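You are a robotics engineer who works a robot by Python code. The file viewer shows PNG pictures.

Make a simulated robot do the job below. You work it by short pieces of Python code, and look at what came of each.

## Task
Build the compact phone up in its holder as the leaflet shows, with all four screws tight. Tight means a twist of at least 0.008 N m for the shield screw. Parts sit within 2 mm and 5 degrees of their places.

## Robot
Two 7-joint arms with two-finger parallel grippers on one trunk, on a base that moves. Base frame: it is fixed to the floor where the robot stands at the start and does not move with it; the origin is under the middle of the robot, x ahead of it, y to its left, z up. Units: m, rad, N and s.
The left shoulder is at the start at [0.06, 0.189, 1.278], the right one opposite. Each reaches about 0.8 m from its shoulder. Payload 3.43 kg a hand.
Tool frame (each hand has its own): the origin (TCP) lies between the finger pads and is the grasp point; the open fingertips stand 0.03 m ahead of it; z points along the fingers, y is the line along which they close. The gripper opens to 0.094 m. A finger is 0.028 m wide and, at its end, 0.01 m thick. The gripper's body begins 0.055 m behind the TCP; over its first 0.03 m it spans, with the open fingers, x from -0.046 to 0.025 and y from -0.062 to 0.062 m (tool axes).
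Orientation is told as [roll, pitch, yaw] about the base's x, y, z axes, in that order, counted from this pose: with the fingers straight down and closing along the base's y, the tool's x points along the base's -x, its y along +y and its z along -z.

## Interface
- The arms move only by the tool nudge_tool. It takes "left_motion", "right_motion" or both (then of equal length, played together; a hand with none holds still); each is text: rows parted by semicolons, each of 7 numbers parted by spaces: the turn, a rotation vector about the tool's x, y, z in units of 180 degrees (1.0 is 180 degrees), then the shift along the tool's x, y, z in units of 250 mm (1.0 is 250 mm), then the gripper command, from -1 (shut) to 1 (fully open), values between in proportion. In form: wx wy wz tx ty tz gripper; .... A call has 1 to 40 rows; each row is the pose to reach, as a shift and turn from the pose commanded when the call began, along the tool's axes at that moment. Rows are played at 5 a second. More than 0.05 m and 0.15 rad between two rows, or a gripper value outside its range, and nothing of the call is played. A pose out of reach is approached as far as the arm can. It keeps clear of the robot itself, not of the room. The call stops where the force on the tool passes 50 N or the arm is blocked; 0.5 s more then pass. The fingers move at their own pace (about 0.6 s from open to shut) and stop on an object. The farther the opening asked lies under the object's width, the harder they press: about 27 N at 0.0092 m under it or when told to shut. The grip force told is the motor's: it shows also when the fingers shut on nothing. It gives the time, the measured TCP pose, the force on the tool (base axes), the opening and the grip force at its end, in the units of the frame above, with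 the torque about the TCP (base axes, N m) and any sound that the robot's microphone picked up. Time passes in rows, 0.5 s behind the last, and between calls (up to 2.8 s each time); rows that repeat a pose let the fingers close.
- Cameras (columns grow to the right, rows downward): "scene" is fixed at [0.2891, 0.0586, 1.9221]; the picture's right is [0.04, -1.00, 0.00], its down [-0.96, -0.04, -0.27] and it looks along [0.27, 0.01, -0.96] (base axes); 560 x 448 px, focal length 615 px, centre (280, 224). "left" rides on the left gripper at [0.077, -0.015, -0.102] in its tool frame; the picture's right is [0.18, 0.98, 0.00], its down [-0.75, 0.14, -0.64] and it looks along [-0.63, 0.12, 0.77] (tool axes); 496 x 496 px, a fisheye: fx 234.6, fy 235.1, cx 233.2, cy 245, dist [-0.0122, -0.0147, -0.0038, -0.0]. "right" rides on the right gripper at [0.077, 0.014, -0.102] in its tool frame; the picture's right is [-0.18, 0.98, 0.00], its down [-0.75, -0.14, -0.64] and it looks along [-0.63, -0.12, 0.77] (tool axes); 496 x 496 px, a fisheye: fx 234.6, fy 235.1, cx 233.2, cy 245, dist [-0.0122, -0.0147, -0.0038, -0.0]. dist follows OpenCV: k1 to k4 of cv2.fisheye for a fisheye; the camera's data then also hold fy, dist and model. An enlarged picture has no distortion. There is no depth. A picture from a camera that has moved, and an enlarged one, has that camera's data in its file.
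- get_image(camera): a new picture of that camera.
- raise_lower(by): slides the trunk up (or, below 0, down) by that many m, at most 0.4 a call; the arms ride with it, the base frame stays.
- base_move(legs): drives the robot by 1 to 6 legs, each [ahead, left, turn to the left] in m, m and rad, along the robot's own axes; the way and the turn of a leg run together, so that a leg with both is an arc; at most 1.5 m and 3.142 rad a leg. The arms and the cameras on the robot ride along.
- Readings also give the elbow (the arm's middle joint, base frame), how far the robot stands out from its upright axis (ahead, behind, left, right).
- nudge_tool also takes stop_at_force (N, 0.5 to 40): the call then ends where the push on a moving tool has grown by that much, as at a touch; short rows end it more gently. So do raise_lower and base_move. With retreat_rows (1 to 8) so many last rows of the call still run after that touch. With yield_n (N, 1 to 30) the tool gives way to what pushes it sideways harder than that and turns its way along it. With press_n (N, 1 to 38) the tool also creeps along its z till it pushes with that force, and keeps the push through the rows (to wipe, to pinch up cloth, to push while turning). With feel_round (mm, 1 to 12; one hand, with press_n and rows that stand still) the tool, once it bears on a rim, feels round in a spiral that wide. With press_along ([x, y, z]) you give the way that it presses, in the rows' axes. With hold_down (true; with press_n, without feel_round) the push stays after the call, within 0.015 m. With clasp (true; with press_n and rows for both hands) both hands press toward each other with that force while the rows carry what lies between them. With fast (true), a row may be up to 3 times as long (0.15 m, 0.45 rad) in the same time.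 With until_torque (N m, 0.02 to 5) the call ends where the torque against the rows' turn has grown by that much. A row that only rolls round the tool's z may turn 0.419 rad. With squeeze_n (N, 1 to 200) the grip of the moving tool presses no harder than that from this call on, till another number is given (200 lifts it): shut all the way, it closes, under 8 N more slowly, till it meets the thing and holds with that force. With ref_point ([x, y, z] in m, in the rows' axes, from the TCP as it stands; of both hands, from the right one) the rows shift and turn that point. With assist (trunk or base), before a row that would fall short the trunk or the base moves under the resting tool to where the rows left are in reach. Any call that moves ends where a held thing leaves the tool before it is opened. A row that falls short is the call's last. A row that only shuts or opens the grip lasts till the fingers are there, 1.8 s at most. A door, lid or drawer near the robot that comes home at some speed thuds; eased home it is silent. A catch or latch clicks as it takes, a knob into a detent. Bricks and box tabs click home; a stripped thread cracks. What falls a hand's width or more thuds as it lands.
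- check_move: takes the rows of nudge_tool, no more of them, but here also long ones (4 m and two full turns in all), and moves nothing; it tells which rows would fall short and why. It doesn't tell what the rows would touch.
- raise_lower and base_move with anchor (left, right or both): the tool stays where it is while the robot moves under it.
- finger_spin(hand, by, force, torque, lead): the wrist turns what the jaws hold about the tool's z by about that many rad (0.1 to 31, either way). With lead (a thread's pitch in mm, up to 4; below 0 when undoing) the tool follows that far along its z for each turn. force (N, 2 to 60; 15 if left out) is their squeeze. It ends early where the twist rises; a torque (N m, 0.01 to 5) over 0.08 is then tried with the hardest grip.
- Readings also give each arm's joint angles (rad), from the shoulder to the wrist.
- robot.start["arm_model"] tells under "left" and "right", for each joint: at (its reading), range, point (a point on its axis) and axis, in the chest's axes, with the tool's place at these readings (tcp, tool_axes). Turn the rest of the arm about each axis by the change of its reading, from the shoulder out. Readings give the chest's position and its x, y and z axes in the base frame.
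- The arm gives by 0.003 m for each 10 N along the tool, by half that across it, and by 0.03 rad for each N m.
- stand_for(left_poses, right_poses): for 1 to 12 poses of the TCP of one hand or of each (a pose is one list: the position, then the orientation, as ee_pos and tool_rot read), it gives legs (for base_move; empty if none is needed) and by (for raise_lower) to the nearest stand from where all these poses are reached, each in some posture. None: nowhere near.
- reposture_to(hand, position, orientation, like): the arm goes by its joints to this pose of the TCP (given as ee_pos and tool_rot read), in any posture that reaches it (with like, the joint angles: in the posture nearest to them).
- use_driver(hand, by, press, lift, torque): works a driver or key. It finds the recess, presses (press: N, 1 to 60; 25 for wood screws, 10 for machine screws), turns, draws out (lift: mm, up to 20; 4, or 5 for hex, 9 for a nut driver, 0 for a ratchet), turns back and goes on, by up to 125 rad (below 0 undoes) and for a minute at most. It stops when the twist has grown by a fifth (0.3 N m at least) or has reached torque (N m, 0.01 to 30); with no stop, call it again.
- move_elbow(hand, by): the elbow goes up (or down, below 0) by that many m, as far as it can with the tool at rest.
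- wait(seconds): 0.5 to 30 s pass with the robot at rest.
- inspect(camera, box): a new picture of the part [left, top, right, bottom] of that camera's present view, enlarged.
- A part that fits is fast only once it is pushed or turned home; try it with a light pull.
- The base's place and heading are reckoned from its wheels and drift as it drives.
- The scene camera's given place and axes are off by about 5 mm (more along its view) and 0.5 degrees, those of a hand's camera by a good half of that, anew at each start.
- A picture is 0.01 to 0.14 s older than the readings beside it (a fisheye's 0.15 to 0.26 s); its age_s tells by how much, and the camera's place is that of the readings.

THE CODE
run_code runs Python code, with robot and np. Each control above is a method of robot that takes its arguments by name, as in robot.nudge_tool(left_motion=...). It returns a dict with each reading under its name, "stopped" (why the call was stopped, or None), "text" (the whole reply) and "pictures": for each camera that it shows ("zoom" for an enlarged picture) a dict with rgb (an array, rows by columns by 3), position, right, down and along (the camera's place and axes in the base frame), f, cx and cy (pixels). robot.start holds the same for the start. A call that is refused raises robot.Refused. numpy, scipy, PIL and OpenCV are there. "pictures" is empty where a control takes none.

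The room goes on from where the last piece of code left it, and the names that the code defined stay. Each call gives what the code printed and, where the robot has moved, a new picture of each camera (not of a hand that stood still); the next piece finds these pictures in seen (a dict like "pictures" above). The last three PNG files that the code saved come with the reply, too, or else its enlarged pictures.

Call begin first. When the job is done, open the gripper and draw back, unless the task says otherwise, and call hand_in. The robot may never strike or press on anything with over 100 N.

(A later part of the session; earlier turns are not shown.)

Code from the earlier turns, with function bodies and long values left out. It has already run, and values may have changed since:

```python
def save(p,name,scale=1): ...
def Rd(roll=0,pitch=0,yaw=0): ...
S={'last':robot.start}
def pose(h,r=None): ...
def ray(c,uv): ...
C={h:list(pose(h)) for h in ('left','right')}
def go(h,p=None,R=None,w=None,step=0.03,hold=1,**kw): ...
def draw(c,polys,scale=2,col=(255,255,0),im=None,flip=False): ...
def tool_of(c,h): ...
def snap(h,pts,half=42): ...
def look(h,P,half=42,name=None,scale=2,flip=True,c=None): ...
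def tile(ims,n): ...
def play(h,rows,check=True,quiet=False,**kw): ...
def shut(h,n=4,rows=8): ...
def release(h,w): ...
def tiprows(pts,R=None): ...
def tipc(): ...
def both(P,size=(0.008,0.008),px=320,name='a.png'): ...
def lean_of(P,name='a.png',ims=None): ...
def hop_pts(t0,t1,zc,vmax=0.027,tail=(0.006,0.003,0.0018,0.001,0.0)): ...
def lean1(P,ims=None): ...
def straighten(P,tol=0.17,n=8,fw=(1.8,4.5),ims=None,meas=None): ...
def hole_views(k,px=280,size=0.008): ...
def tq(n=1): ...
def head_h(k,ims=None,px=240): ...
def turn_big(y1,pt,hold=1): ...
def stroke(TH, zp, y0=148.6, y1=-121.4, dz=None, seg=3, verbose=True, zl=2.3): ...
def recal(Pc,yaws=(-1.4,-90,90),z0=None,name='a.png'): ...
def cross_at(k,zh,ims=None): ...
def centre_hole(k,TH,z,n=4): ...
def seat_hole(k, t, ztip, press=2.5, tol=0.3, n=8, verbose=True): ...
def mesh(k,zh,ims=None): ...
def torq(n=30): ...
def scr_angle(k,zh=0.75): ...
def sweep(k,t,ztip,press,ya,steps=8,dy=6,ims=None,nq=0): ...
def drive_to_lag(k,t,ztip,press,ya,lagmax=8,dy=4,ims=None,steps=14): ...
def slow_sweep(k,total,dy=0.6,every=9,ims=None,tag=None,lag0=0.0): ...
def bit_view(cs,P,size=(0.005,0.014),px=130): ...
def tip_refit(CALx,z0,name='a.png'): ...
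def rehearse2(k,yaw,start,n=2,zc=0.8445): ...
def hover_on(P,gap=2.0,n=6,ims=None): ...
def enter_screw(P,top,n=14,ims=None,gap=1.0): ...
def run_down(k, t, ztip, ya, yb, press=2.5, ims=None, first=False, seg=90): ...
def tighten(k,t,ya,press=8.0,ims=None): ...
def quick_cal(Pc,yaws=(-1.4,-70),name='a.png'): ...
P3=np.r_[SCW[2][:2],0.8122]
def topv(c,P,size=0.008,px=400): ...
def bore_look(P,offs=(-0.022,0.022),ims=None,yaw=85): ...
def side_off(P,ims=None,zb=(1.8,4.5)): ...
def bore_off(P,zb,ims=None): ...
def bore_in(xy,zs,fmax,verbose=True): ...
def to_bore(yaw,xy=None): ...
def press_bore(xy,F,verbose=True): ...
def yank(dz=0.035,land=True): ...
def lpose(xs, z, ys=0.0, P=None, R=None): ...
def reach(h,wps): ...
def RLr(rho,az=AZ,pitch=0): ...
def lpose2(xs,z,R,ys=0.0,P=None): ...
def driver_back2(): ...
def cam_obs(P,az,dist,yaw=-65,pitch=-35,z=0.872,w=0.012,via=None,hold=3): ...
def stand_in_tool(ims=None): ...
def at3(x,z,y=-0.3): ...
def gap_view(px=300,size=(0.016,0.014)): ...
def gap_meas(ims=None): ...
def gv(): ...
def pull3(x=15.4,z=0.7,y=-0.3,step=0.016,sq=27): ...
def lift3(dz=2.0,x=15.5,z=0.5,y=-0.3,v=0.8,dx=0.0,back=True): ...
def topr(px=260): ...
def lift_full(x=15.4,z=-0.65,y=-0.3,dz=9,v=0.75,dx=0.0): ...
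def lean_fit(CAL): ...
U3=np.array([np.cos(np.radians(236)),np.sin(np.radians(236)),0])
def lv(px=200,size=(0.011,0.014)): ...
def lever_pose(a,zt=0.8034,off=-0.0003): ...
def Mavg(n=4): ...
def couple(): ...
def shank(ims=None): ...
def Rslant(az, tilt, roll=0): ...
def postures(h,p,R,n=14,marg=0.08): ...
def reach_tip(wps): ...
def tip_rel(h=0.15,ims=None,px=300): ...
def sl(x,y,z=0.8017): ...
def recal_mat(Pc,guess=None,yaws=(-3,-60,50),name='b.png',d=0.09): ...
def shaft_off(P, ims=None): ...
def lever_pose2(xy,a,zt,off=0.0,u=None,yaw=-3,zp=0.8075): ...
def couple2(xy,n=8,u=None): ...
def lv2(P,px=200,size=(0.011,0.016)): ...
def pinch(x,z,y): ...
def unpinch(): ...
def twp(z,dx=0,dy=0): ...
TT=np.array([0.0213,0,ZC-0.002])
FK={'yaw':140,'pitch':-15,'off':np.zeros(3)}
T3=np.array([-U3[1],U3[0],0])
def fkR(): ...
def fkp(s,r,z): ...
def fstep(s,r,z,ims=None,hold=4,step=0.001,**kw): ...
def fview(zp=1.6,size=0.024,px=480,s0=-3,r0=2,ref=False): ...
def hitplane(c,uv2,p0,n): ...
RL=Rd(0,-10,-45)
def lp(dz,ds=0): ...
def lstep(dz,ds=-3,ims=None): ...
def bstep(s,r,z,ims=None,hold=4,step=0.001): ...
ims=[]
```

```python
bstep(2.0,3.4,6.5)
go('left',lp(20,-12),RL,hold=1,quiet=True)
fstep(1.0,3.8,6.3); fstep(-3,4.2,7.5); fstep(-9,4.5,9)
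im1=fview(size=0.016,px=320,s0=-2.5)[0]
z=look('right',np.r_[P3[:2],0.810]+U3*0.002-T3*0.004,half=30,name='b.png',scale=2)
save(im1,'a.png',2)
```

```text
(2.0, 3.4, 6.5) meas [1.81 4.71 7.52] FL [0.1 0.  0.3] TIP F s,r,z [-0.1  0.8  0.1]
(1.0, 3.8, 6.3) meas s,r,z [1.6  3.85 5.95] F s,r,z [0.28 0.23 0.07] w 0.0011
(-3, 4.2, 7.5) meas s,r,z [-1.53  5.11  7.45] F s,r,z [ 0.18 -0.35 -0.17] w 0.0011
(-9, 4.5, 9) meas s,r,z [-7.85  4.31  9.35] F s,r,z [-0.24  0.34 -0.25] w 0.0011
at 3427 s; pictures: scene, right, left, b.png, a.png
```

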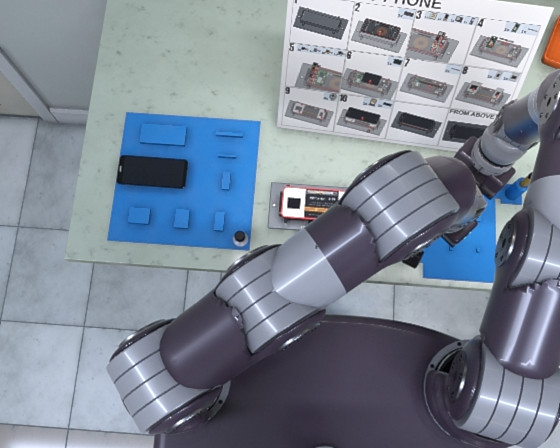

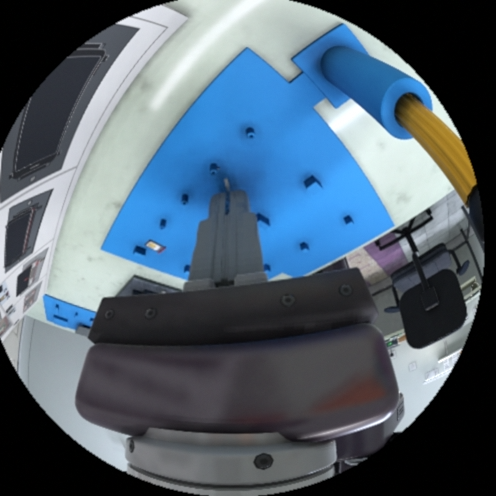

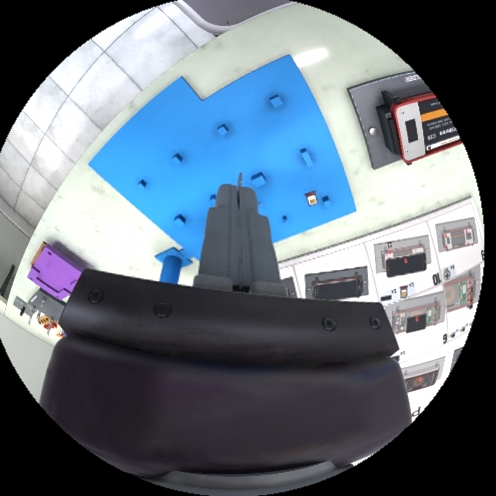

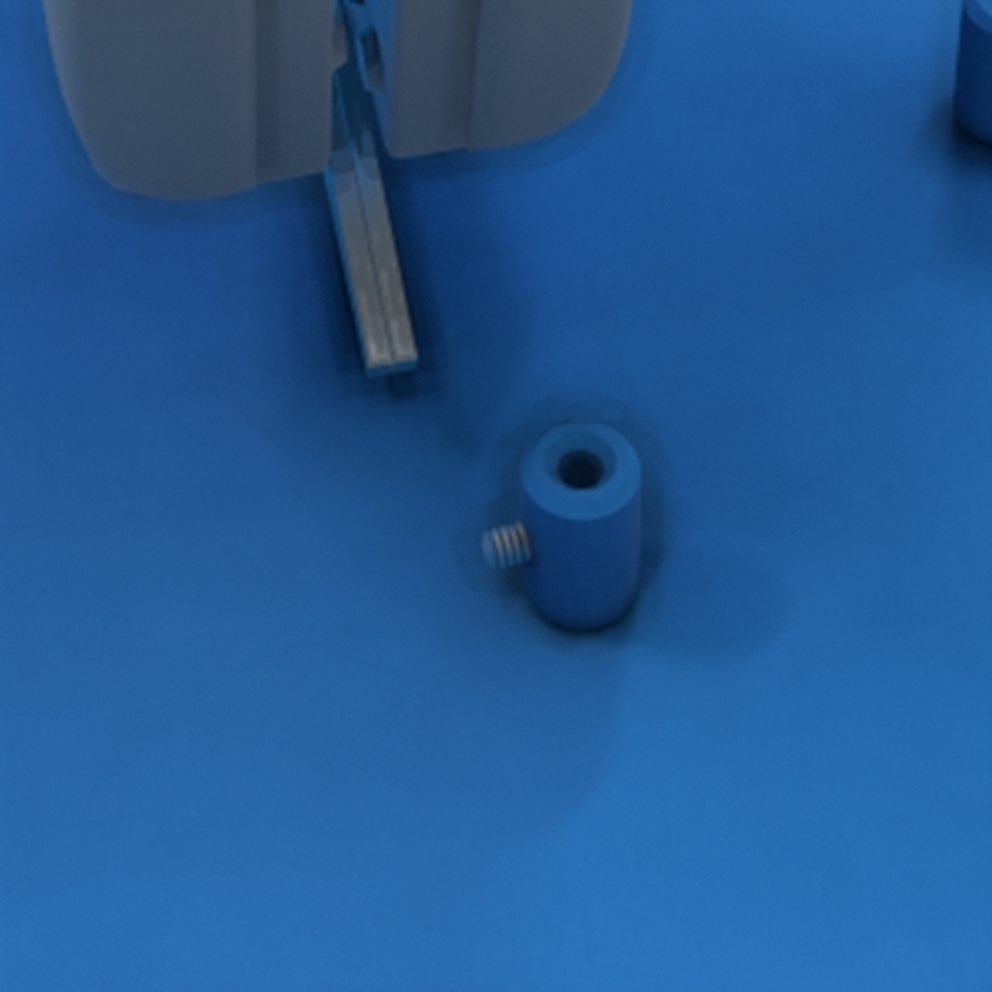

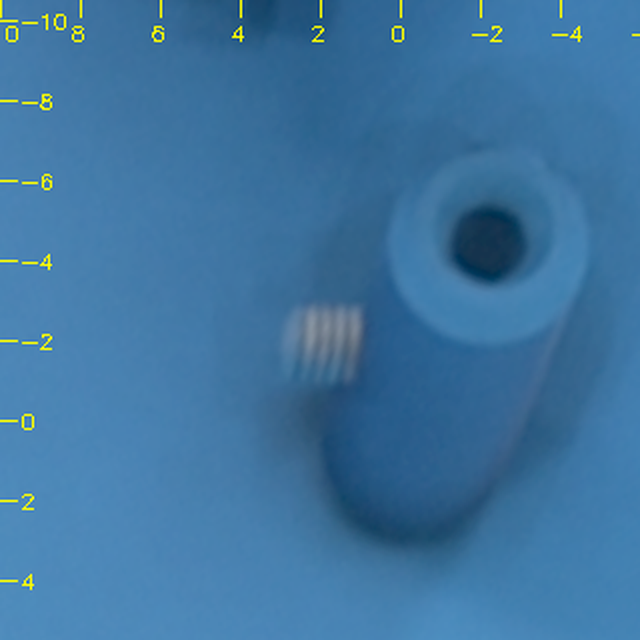

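```python
go('left',C['left'][0]+[-0.01,0.02,0.03],hold=0,quiet=True)
release('left',0.085)
go('left',np.array([0.645,-0.125,0.925]),Rd(0,-25,-92),hold=0,quiet=True)
go('right',C['right'][0]+[0,0,0.025],hold=0,quiet=True)
go('right',np.array([0.615,-0.26,0.868]),fkR(),hold=4)
print(S['last']['right_joint angles'])
go('left',np.array([0.645,-0.145,0.905]),Rd(0,-28,-92),hold=4)
zl=snap('left',[np.array([0.585,-0.235,0.85])],half=70)[0]
save(np.ascontiguousarray(zl['rgb'][::-1,::-1]),'a.png',2)
zr=snap('right',[pose('right')[0]+pose('right')[1]@TT],half=30)[0]
save(np.ascontiguousarray(zr['rgb'][::-1,::-1]),'b.png',2)
```

```text
left at [ 0.5695 -0.1739  0.9416] [  0. -10. -45.] err [-2.6  0.4  0.4] [ 0.4  0.1 -0.1] F [0.0, 0.0, 0.15] w 0.0855 gf 0.0
right at [ 0.615 -0.26   0.868] [  0. -15. 140.] err [ 0.6 -0.6  0.6] [0.1 0.1 0. ] F [-0.22, -0.24, -0.06] w 0.0011 gf 16.4
[0.288, 1.08, -0.016, 1.932, 0.269, 0.4, -2.993]
left at [ 0.645 -0.145  0.905] [  0. -28. -92.] err [-2.   0.5  0.1] [ 0.3  0.3 -0.2] F [0.06, -0.53, -0.02] w 0.0855 gf 0.1
at 3434 s; pictures: scene, right, left, a.png, b.png
```

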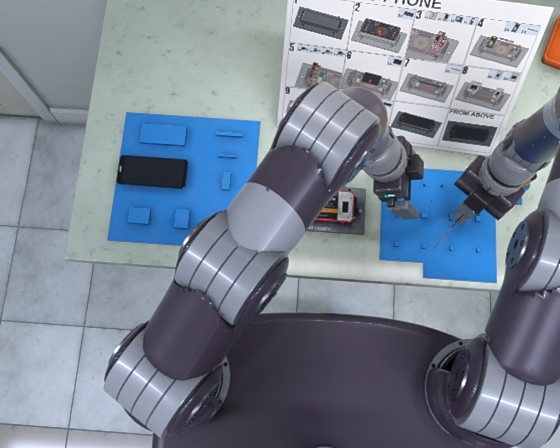

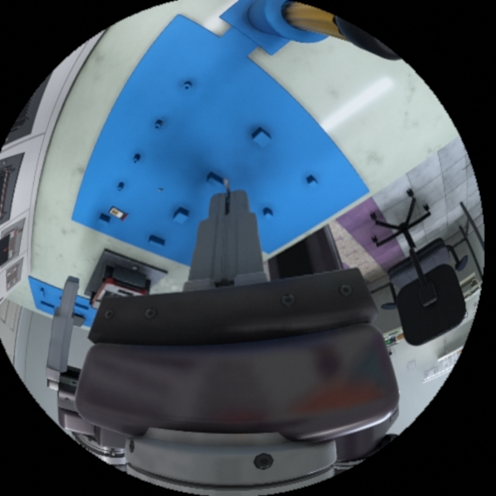

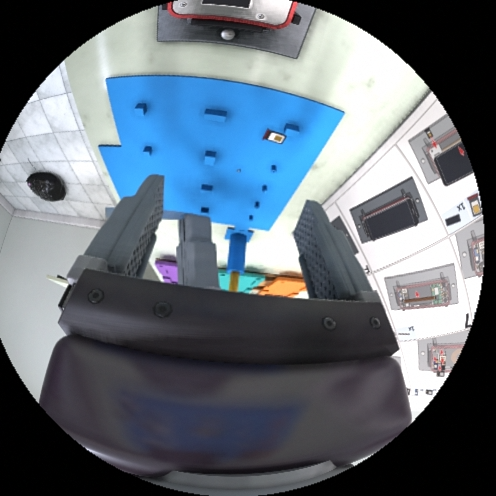

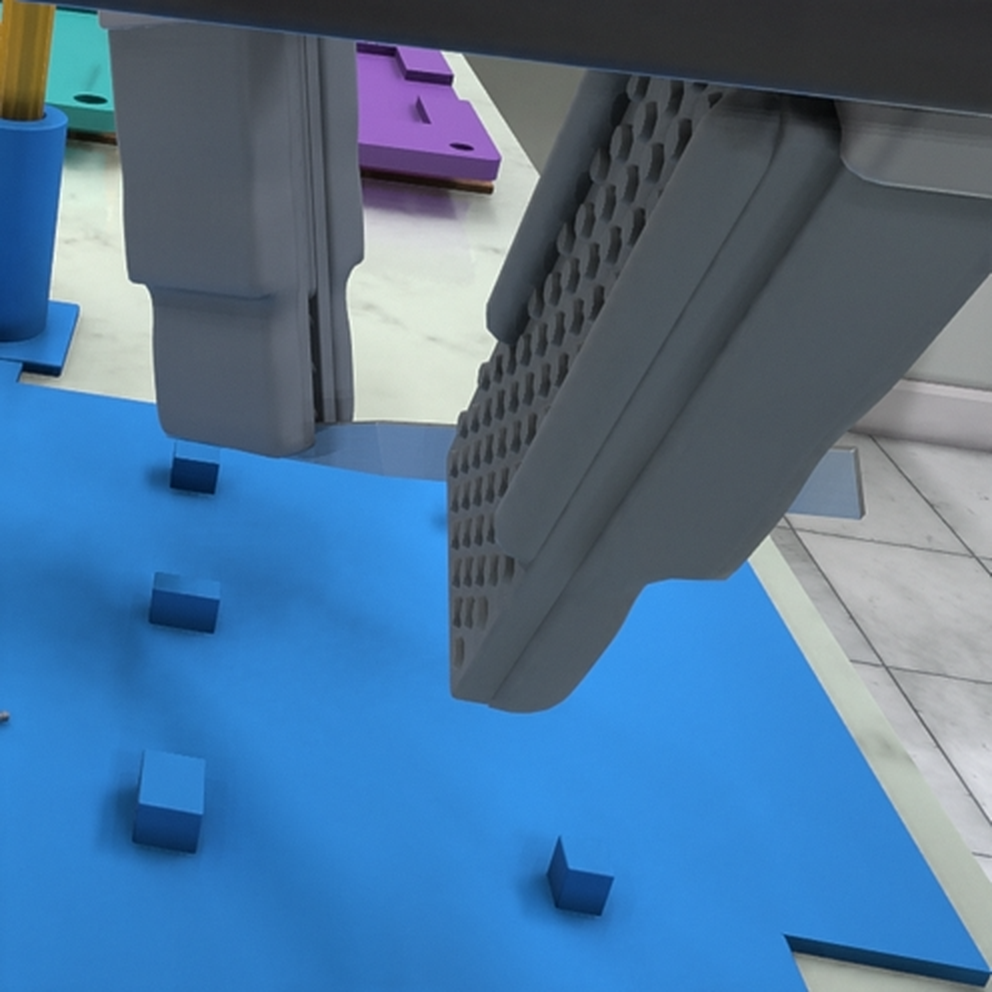

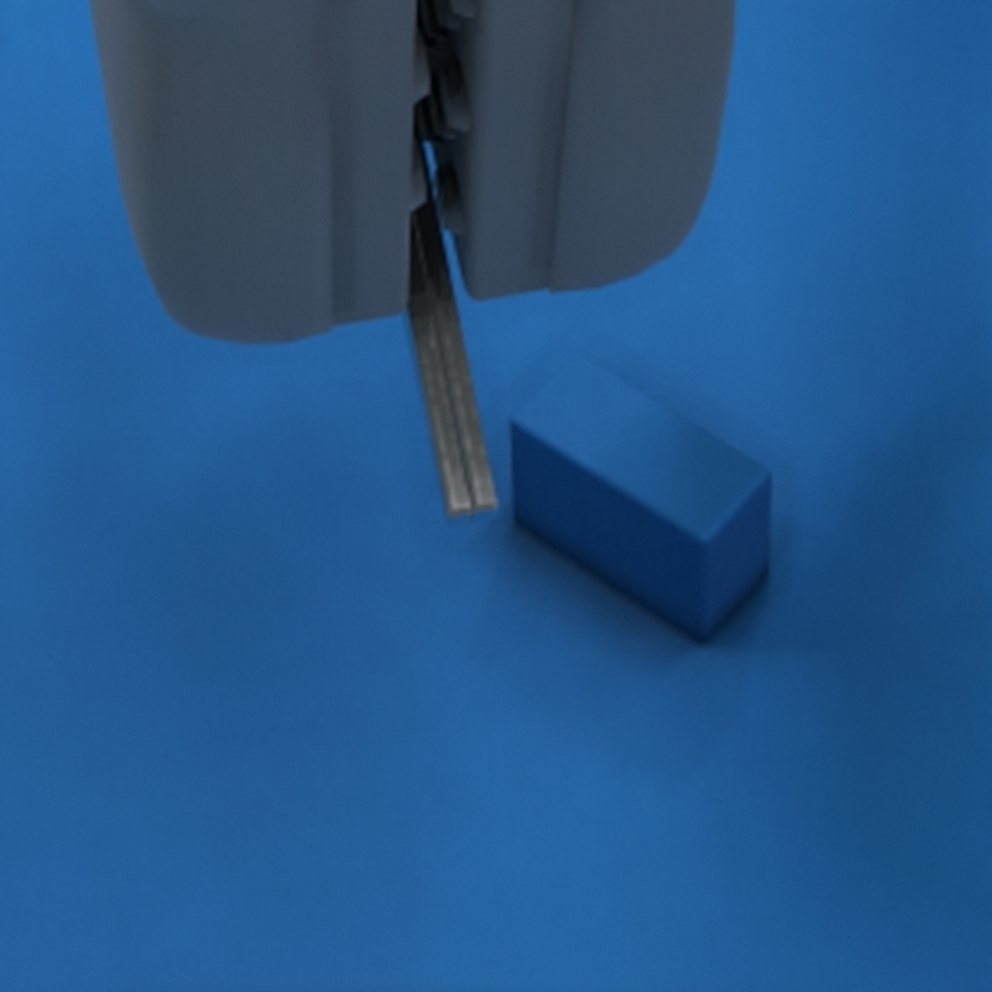

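```python
pr,Rr=tool_of(zr,'right')
pts=[hitplane(zl,uv,pr+Rr[:,1]*0.001*np.sign((zl['position']-pr)@Rr[:,1]),Rr[:,1]) for uv in [(858,449),(864,517),(378,423),(383,475)]]
q=np.array([(Q-pr)@Rr*1e3 for Q in pts]); print(q.round(1))
a0=(q[0]+q[1])/2; a1=(q[2]+q[3])/2; ax=(a1-a0)/np.linalg.norm(a1-a0); print('axis',ax,np.degrees(np.arctan2(ax[2],ax[0])),np.linalg.norm(a1-a0))
W=zr['rgb'].shape[1]; d=ray(zr,np.array([W-471/2,W-511/2]))@Rr; o=(zr['position']-pr)@Rr*1e3
for zt in [30,32,34,36,38]:
    t=(zt-o[2])/d[2]; P_=o+t*d; print(P_.round(2),'off axis',np.cross(P_-a0,ax)[1].round(2),'len',((P_-a0)@ax).round(1))
```

```text
[[-96.2  -1.   14.4]
 [-97.1  -1.   23.3]
 [-26.   -1.   23.5]
 [-26.6  -1.   32.5]]
axis [ 0.9917 -0.      0.1287] 7.391980793582322 70.89854797418994
[22.36  0.44 30.  ] off axis -4.26 len 119.4
[21.5   0.21 32.  ] off axis -2.17 len 118.8
[20.63 -0.03 34.  ] off axis -0.07 len 118.2
[19.77 -0.27 36.  ] off axis 2.02 len 117.6
[18.91 -0.5  38.  ] off axis 4.12 len 117.0
at 3434 s; pictures: none, as the robot has not moved
```

```python
TWP={'tip':np.array([21.0,0,34.1])*1e-3,'tail':np.array([-96.6,0,18.85])*1e-3}
go('left',np.array([0.58,-0.11,0.95]),Rd(0,-15,-60),hold=0,quiet=True)
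Rh=Rd(0,-15,130)
go('right',np.array([0.625,-0.265,0.862]),Rh,hold=3)
pr,Rr=pose('right'); tipw=pr+Rr@TWP['tip']; tailw=pr+Rr@TWP['tail']; axw=(tipw-tailw)/np.linalg.norm(tipw-tailw); print(tipw,tailw)
RL=Rd(0,-10,-50); gp=tailw+axw*0.007
pL=gp-RL@np.array([0,0,0.0293-0.011])
print(pL,reach('left',[(pL+[0,0,0.04],RL),(pL,RL)]))
go('left',pL+[0,0,0.035],RL,w=0.03,hold=0,quiet=True)
go('left',pL+[0,0,0.0],RL,hold=4,step=0.008,stop_at_force=2)
zl=snap('left',[gp],half=42)[0]; im=draw(zl,[[tailw],[tailw,tipw]],2); save(np.array(im)[::-1,::-1].copy(),'a.png')
```

```text
right at [ 0.625 -0.265  0.862] [  0. -15. 130.] err [ 0.7  0.3 -0.2] [ 0.2 -0.  -0. ] F [0.07, 0.61, -0.55] w 0.0011 gf 15.9
[ 0.6331 -0.2733  0.8234] [ 0.5626 -0.1895  0.8689]
[ 0.5648 -0.192   0.8842] every row is in reach
left at [ 0.5648 -0.192   0.8842] [ -0. -10. -50.] err [-2.1 -0.  -0.6] [ 0.2 -0.1 -0.2] F [0.23, -0.22, 0.06] w 0.0304 gf 0.0
at 3442 s; pictures: scene, right, left, a.png
```

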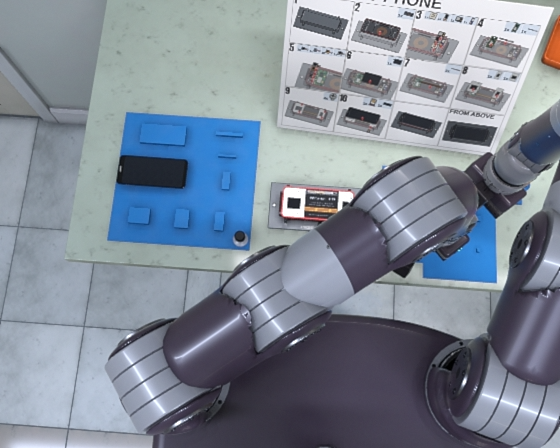

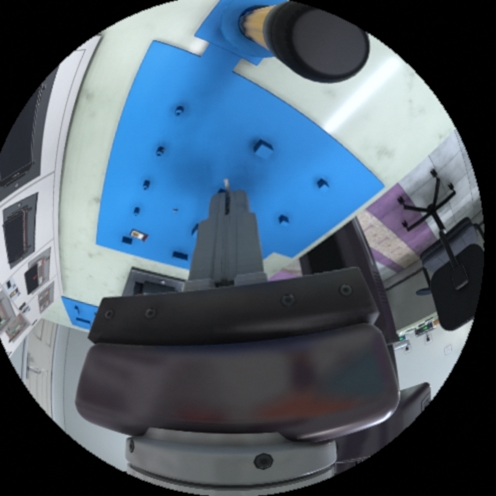

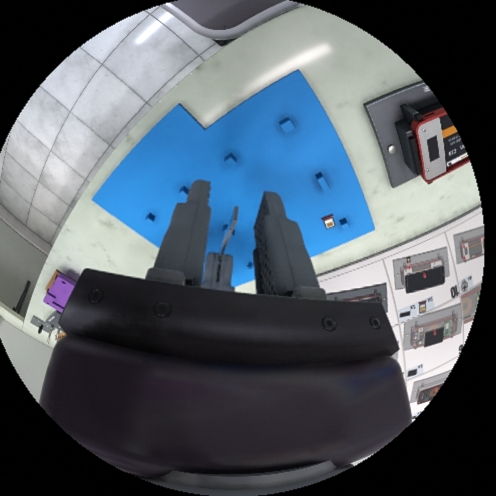

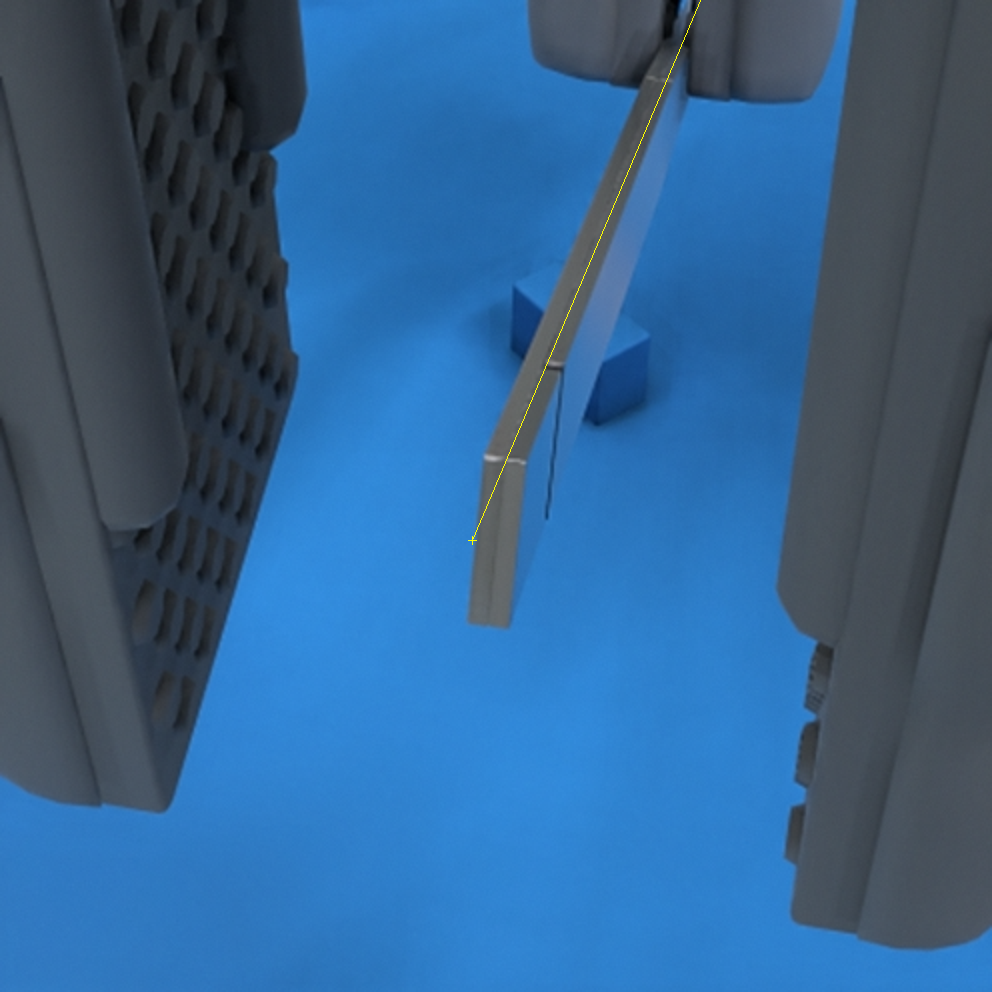

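```python
shut('left',200,rows=6)
pr,Rr=pose('right'); tipw=pr+Rr@TWP['tip']
release('right',0.022)
Rn=Rd(0,-8.4,130); TT2=np.array([20.3,0,29.0])*1e-3
pn=tipw-Rn@TT2 - (pr-C['right'][0])*0
print('move',((pn-C['right'][0])*1e3).round(1))
go('right',pn,Rn,hold=4,step=0.003)
zr=snap('right',[pose('right')[0]+pose('right')[1]@TT],half=36)[0]; pr,Rr=tool_of(zr,'right')
im=draw(zr,[[pr+Rr@(TT2+[0.0002,s*0.006,-0.00075]) for s in (-1,1)]],2); save(np.array(im)[::-1,::-1].copy(),'b.png')
zl=snap('left',[(gp+tipw)/2],half=42)[0]; save(np.ascontiguousarray(zl['rgb'][::-1,::-1]),'a.png',2)
```

```text
left at [ 0.5648 -0.192   0.8842] [ -0. -10. -50.] err [-2.1  0.1 -0.5] [ 0.2 -0.1  0. ] F [0.76, 0.57, -0.11] w 0.0013 gf 26.9
right at [ 0.625 -0.265  0.862] [  0. -15. 130.] err [ 0.5  0.2 -0.3] [0.3 0.  0.1] F [0.03, -0.17, 0.1] w 0.0221 gf 0.1
move [-2.3  3.7 -7. ]
right at [ 0.6227 -0.2613  0.855 ] [  0.   -8.4 130. ] err [ 0.1  1.7 -1.1] [0.2 0.2 0. ] F [0.15, -0.06, -0.08] w 0.0221 gf 0.2
at 3447 s; pictures: scene, right, left, b.png, a.png
```

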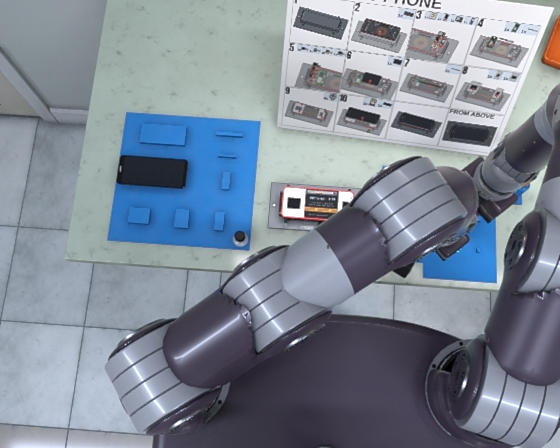

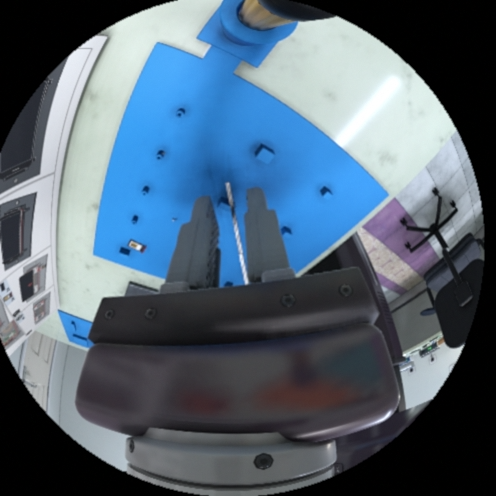

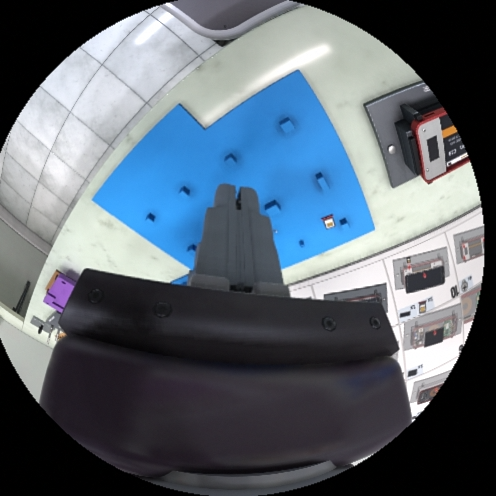

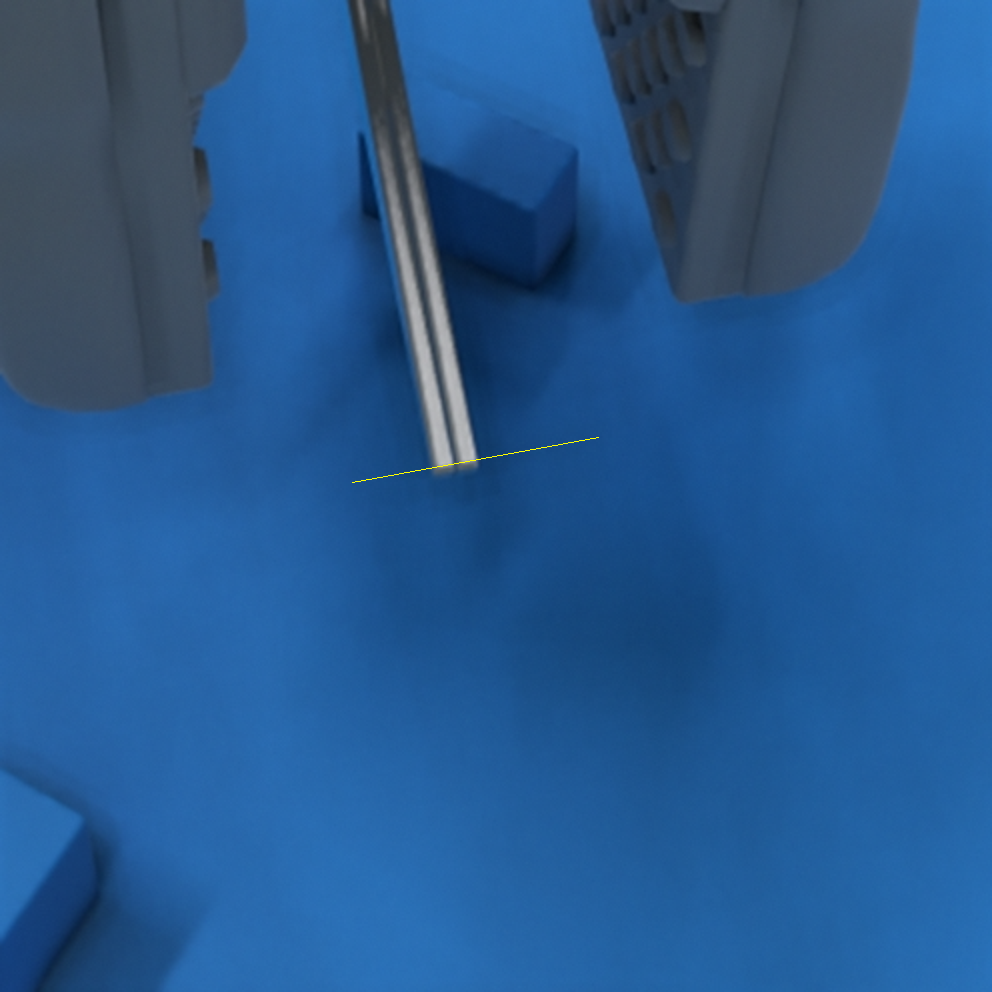

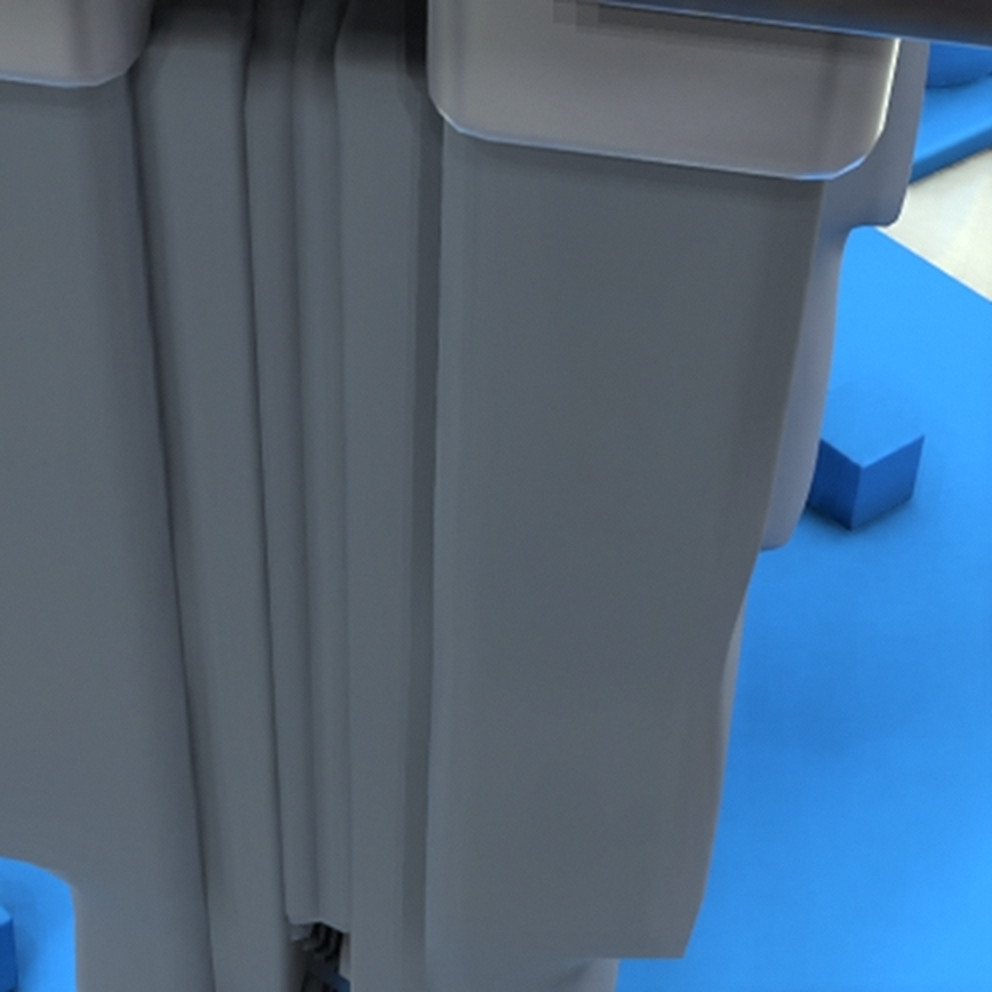

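```python
shut('right',200,rows=6)
release('left',0.03)
go('left',C['left'][0]+[-0.01,0.012,0.03],hold=0,quiet=True)
TT=TT2+np.array([0,0,0.00075]); FK['pitch']=0; FK['yaw']=144
go('right',np.array([0.645,-0.25,0.865]),Rd(0,-4,135),hold=0,quiet=True)
print(reach('right',[(fkp(-12,3.6,20),fkR()),(fkp(0,3.6,0),fkR())]))
go('right',fkp(-10,3.6,14),fkR(),hold=0,quiet=True,step=0.015)
go('right',fkp(-10,3.6,5),fkR(),hold=4,step=0.004,stop_at_force=3)
print(S['last']['right_joint angles'])
for z_ in [3,2,1,0,-1]:
    F=fstep(-10,3.6,z_)
    if F[2]>1.0: break
im,c=fview(); save(im,'a.png',2)
z=look('right',np.r_[P3[:2],0.810]+U3*0.002-T3*0.004,half=30,name='b.png',scale=2)
```

```text
right at [ 0.6227 -0.2613  0.855 ] [  0.   -8.4 130. ] err [-0.5  0.8  0.4] [0.1 0.2 0.4] F [-1.41, -1.51, 0.04] w 0.0011 gf 26.5
left at [ 0.5648 -0.192   0.8842] [ -0. -10. -50.] err [-1.8  0.4 -0.4] [0.3 0.  0.1] F [0.39, 0.49, 0.22] w 0.0302 gf 0.2
every row is in reach
right at [ 0.651  -0.2501  0.8382] [  0.   0. 144.] err [ 0.4 -0.3  2. ] [ 0.3 -0.1  0.1] F [0.07, -0.28, -0.09] w 0.0011 gf 27.1
[0.173, 1.115, 0.031, 1.934, 0.061, 0.058, -2.747]
(-10, 3.6, 3) meas s,r,z [-10.     2.77   3.91] F s,r,z [ 0.    0.11 -0.13] w 0.0011
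(-10, 3.6, 2) meas s,r,z [-11.28   3.39   1.61] F s,r,z [-0.03 -0.11 -0.25] w 0.0011
(-10, 3.6, 1) meas s,r,z [-9.13  4.6   0.61] F s,r,z [ 0.04 -0.07 -0.12] w 0.0011
(-10, 3.6, 0) meas s,r,z [-8.72  4.72  0.21] F s,r,z [-0.23  0.42 -0.21] w 0.0011
(-10, 3.6, -1) meas s,r,z [-8.66  4.68  0.15] F s,r,z [0.56 0.18 2.85] w 0.0011
at 3460 s; pictures: scene, right, left, a.png, b.png
```

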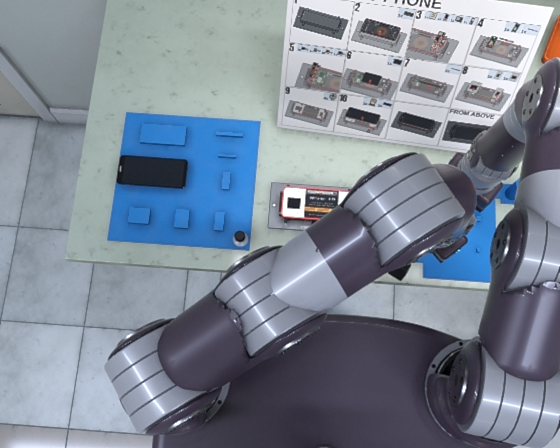

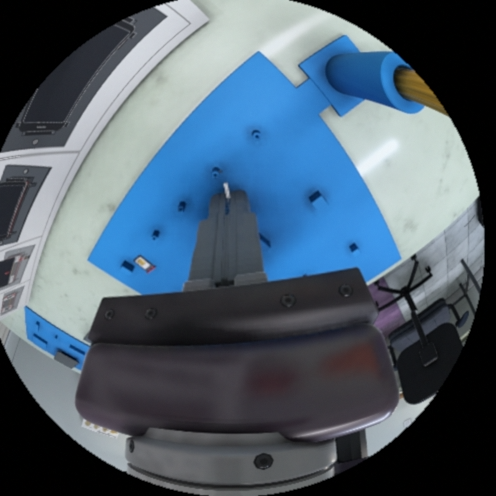

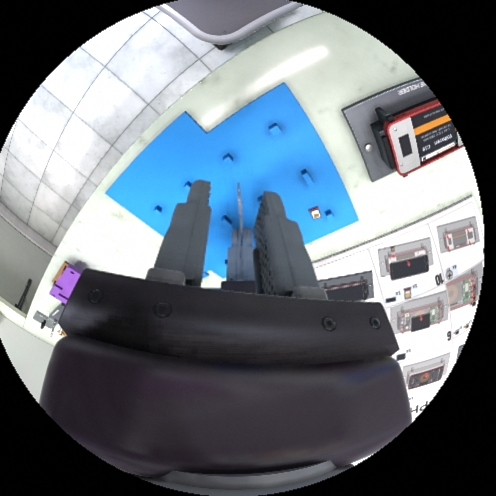

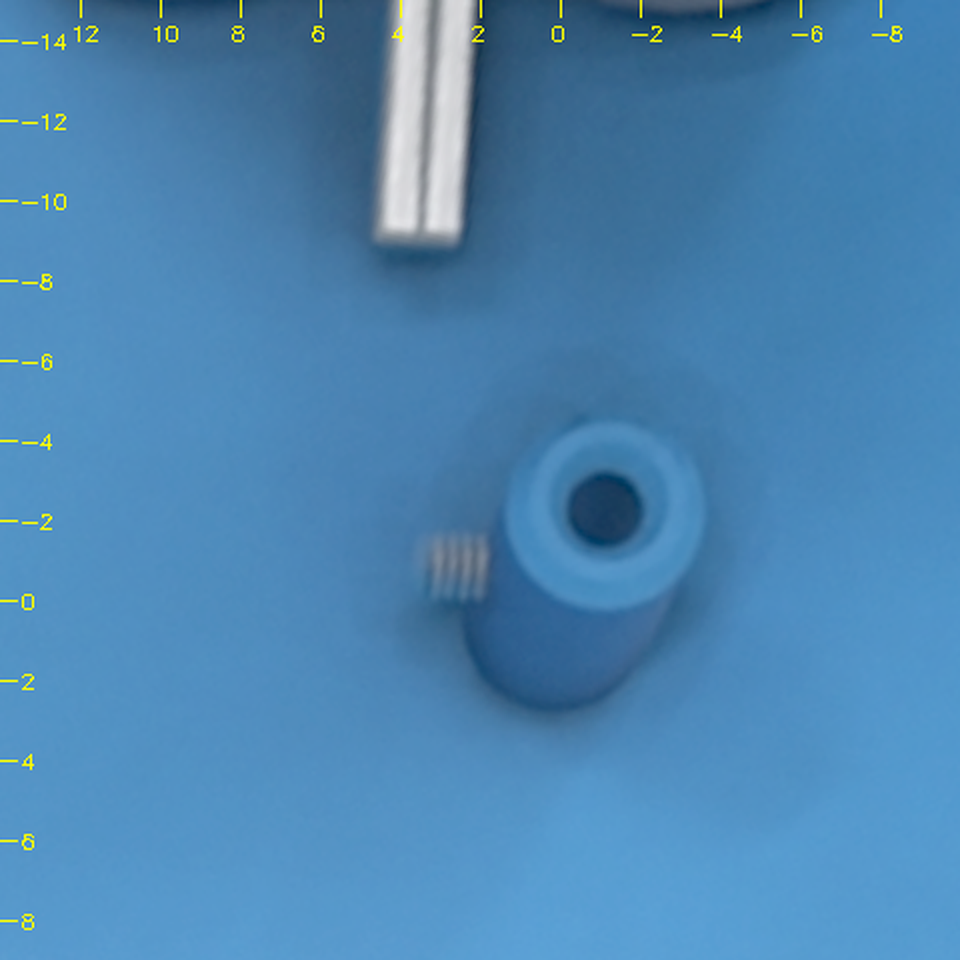

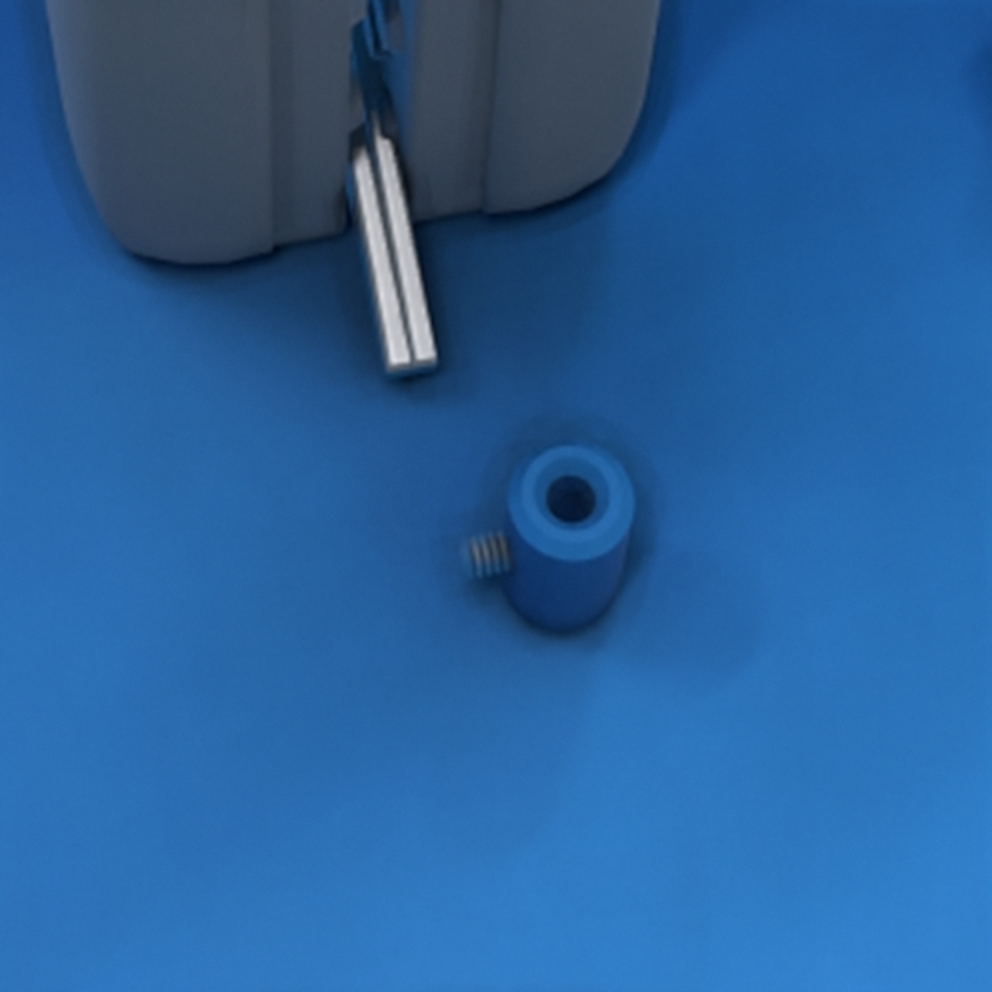

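```python
ims=[]
fstep(-9,3.6,0.7); fstep(-3,3.6,0.6,step=0.002); fstep(2.3,3.3,0.6,ims,step=0.0015)
for z_ in [2.0,3.0,4.0]:
    F=fstep(2.3,3.0,z_,ims)
    if F[2]<-8: break
save(tile(ims,2),'a.png',1.5)
```

```text
(-9, 3.6, 0.7) meas s,r,z [-10.39   3.23   0.35] F s,r,z [0.58 0.93 0.59] w 0.0011
(-3, 3.6, 0.6) meas s,r,z [-3.07  3.8   0.81] F s,r,z [-0.19 -0.22  0.05] w 0.0011
(2.3, 3.3, 0.6) meas s,r,z [0.41 3.71 0.31] F s,r,z [-2.4   0.72 -2.53] w 0.0011
(2.3, 3.0, 2.0) meas s,r,z [0.5  3.66 0.41] F s,r,z [-1.57  1.41 -5.76] w 0.0011
(2.3, 3.0, 3.0) meas s,r,z [0.43 3.67 0.41] F s,r,z [-2.2   2.86 -8.31] w 0.0011
at 3467 s; pictures: scene, right, a.png
```

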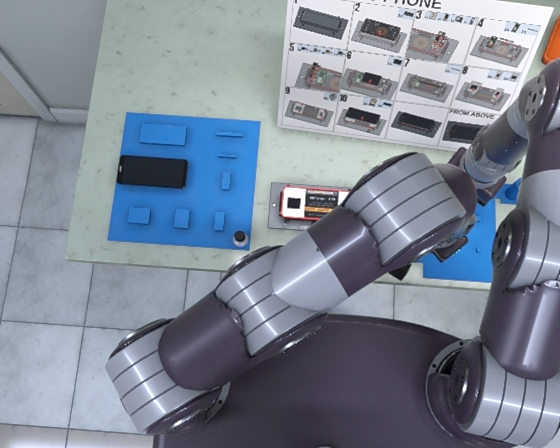

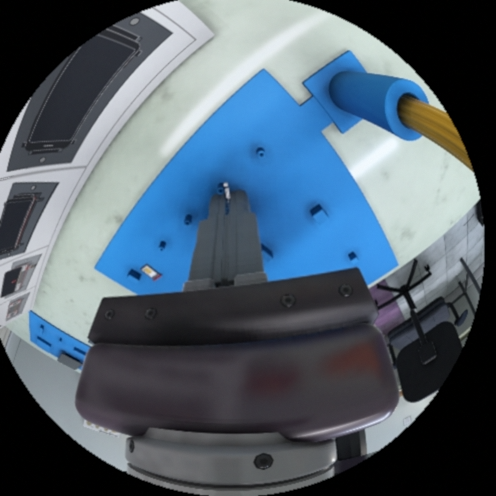

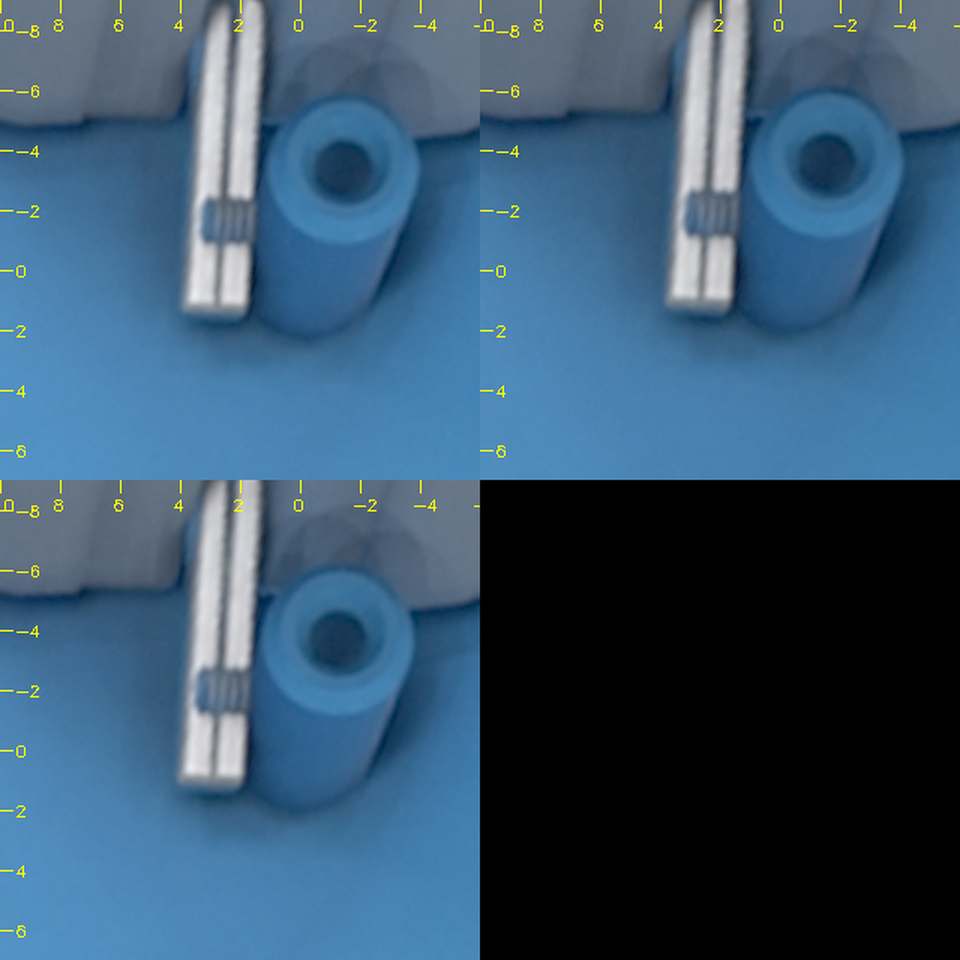

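```python
ims=[]
for z_ in [3.8,4.6,5.4,6.2]:
    F=fstep(1.9,3.3,z_,ims)
    if F[2]<-18 or F[2]>-4: break
save(tile(ims,2),'a.png',1.5)
```

```text
(1.9, 3.3, 3.8) meas s,r,z [0.53 3.69 0.59] F s,r,z [-2.81 -0.28 -8.83] w 0.0011
(1.9, 3.3, 4.6) meas s,r,z [0.41 3.65 0.65] F s,r,z [ -1.73   1.59 -11.75] w 0.0011
(1.9, 3.3, 5.4) meas s,r,z [0.96 2.7  1.55] F s,r,z [ -1.36   1.88 -13.99] w 0.0011
(1.9, 3.3, 6.2) meas s,r,z [0.82 2.67 1.95] F s,r,z [ -1.64   1.71 -14.06] w 0.0011
at 3471 s; pictures: scene, a.png
```

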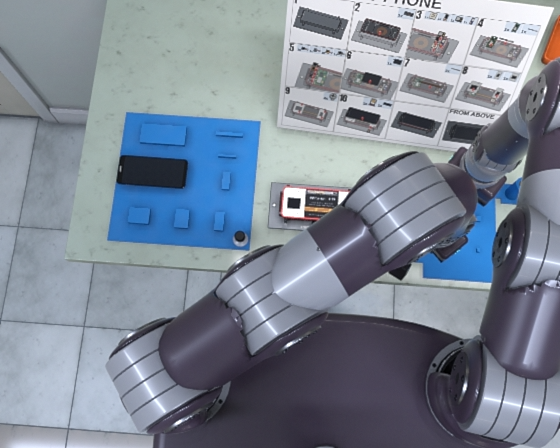

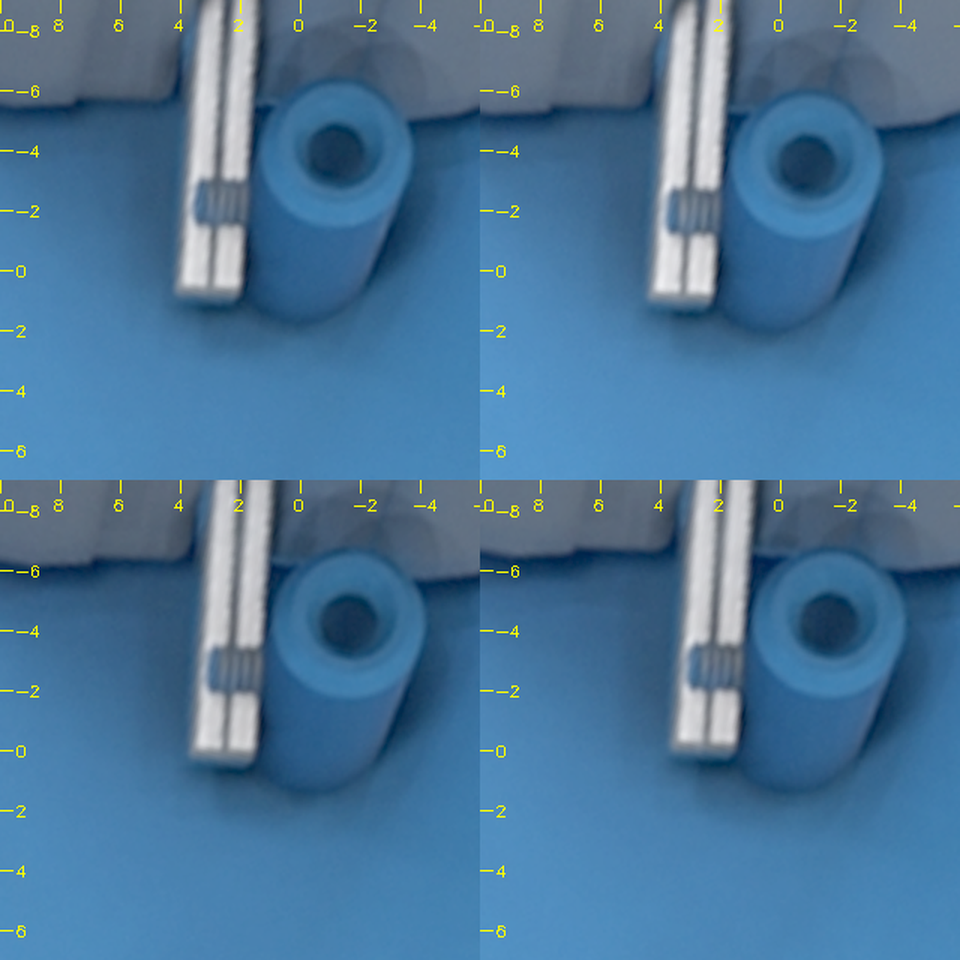

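```python
fstep(1.9,3.3,4.8)
pr,Rr=pose('right'); TAIL=pr+Rr@np.array([-0.0922,0,-0.0079]); print(TAIL)
RL=Rd(0,-20,-40)
play('left',[(C['left'][0],C['left'][1],-1.0)]*4,check=False,squeeze_n=8,quiet=True)
go('left',lp(25,-3),RL,hold=0,quiet=True)
go('left',lp(7,0),RL,hold=3,step=0.008)
for dz in [4,2,0,-2,-4,-6]:
    Ft,FL=lstep(dz,0)
    if FL[2]>1.2: break
LDZ=dz
im,c=fview(size=0.016,px=320,s0=-2.5); save(im,'a.png',2)
```

```text
(1.9, 3.3, 4.8) meas s,r,z [0.68 2.65 2.05] F s,r,z [ -1.92   2.33 -11.52] w 0.0011
[ 0.5862 -0.2012  0.8443]
left at [ 0.575  -0.199   0.8789] [ -0. -20. -40.] err [-1.4 -0.5  0.6] [ 0.4 -0.1 -0.1] F [0.19, -0.46, 0.02] w 0.0003 gf 21.3
tail 4 0 FL s,r,z [-0.  -0.1 -0.1] R meas [0.33 3.65 2.49] TIP F s,r,z [-3.3  2.5 -9.2]
tail 2 0 FL s,r,z [ 0.  -0.1 -0. ] R meas [0.47 3.68 2.59] TIP F s,r,z [-3.5  2.2 -8.8]
tail 0 0 FL s,r,z [0.2 0.1 0.1] R meas [0.47 3.68 2.69] TIP F s,r,z [-3.2  2.8 -8.6]
tail -2 0 FL s,r,z [ 0.3 -0.1  1.6] R meas [0.45 3.67 2.67] TIP F s,r,z [-3.6  2.2 -7.2]
at 3482 s; pictures: scene, left, a.png
```

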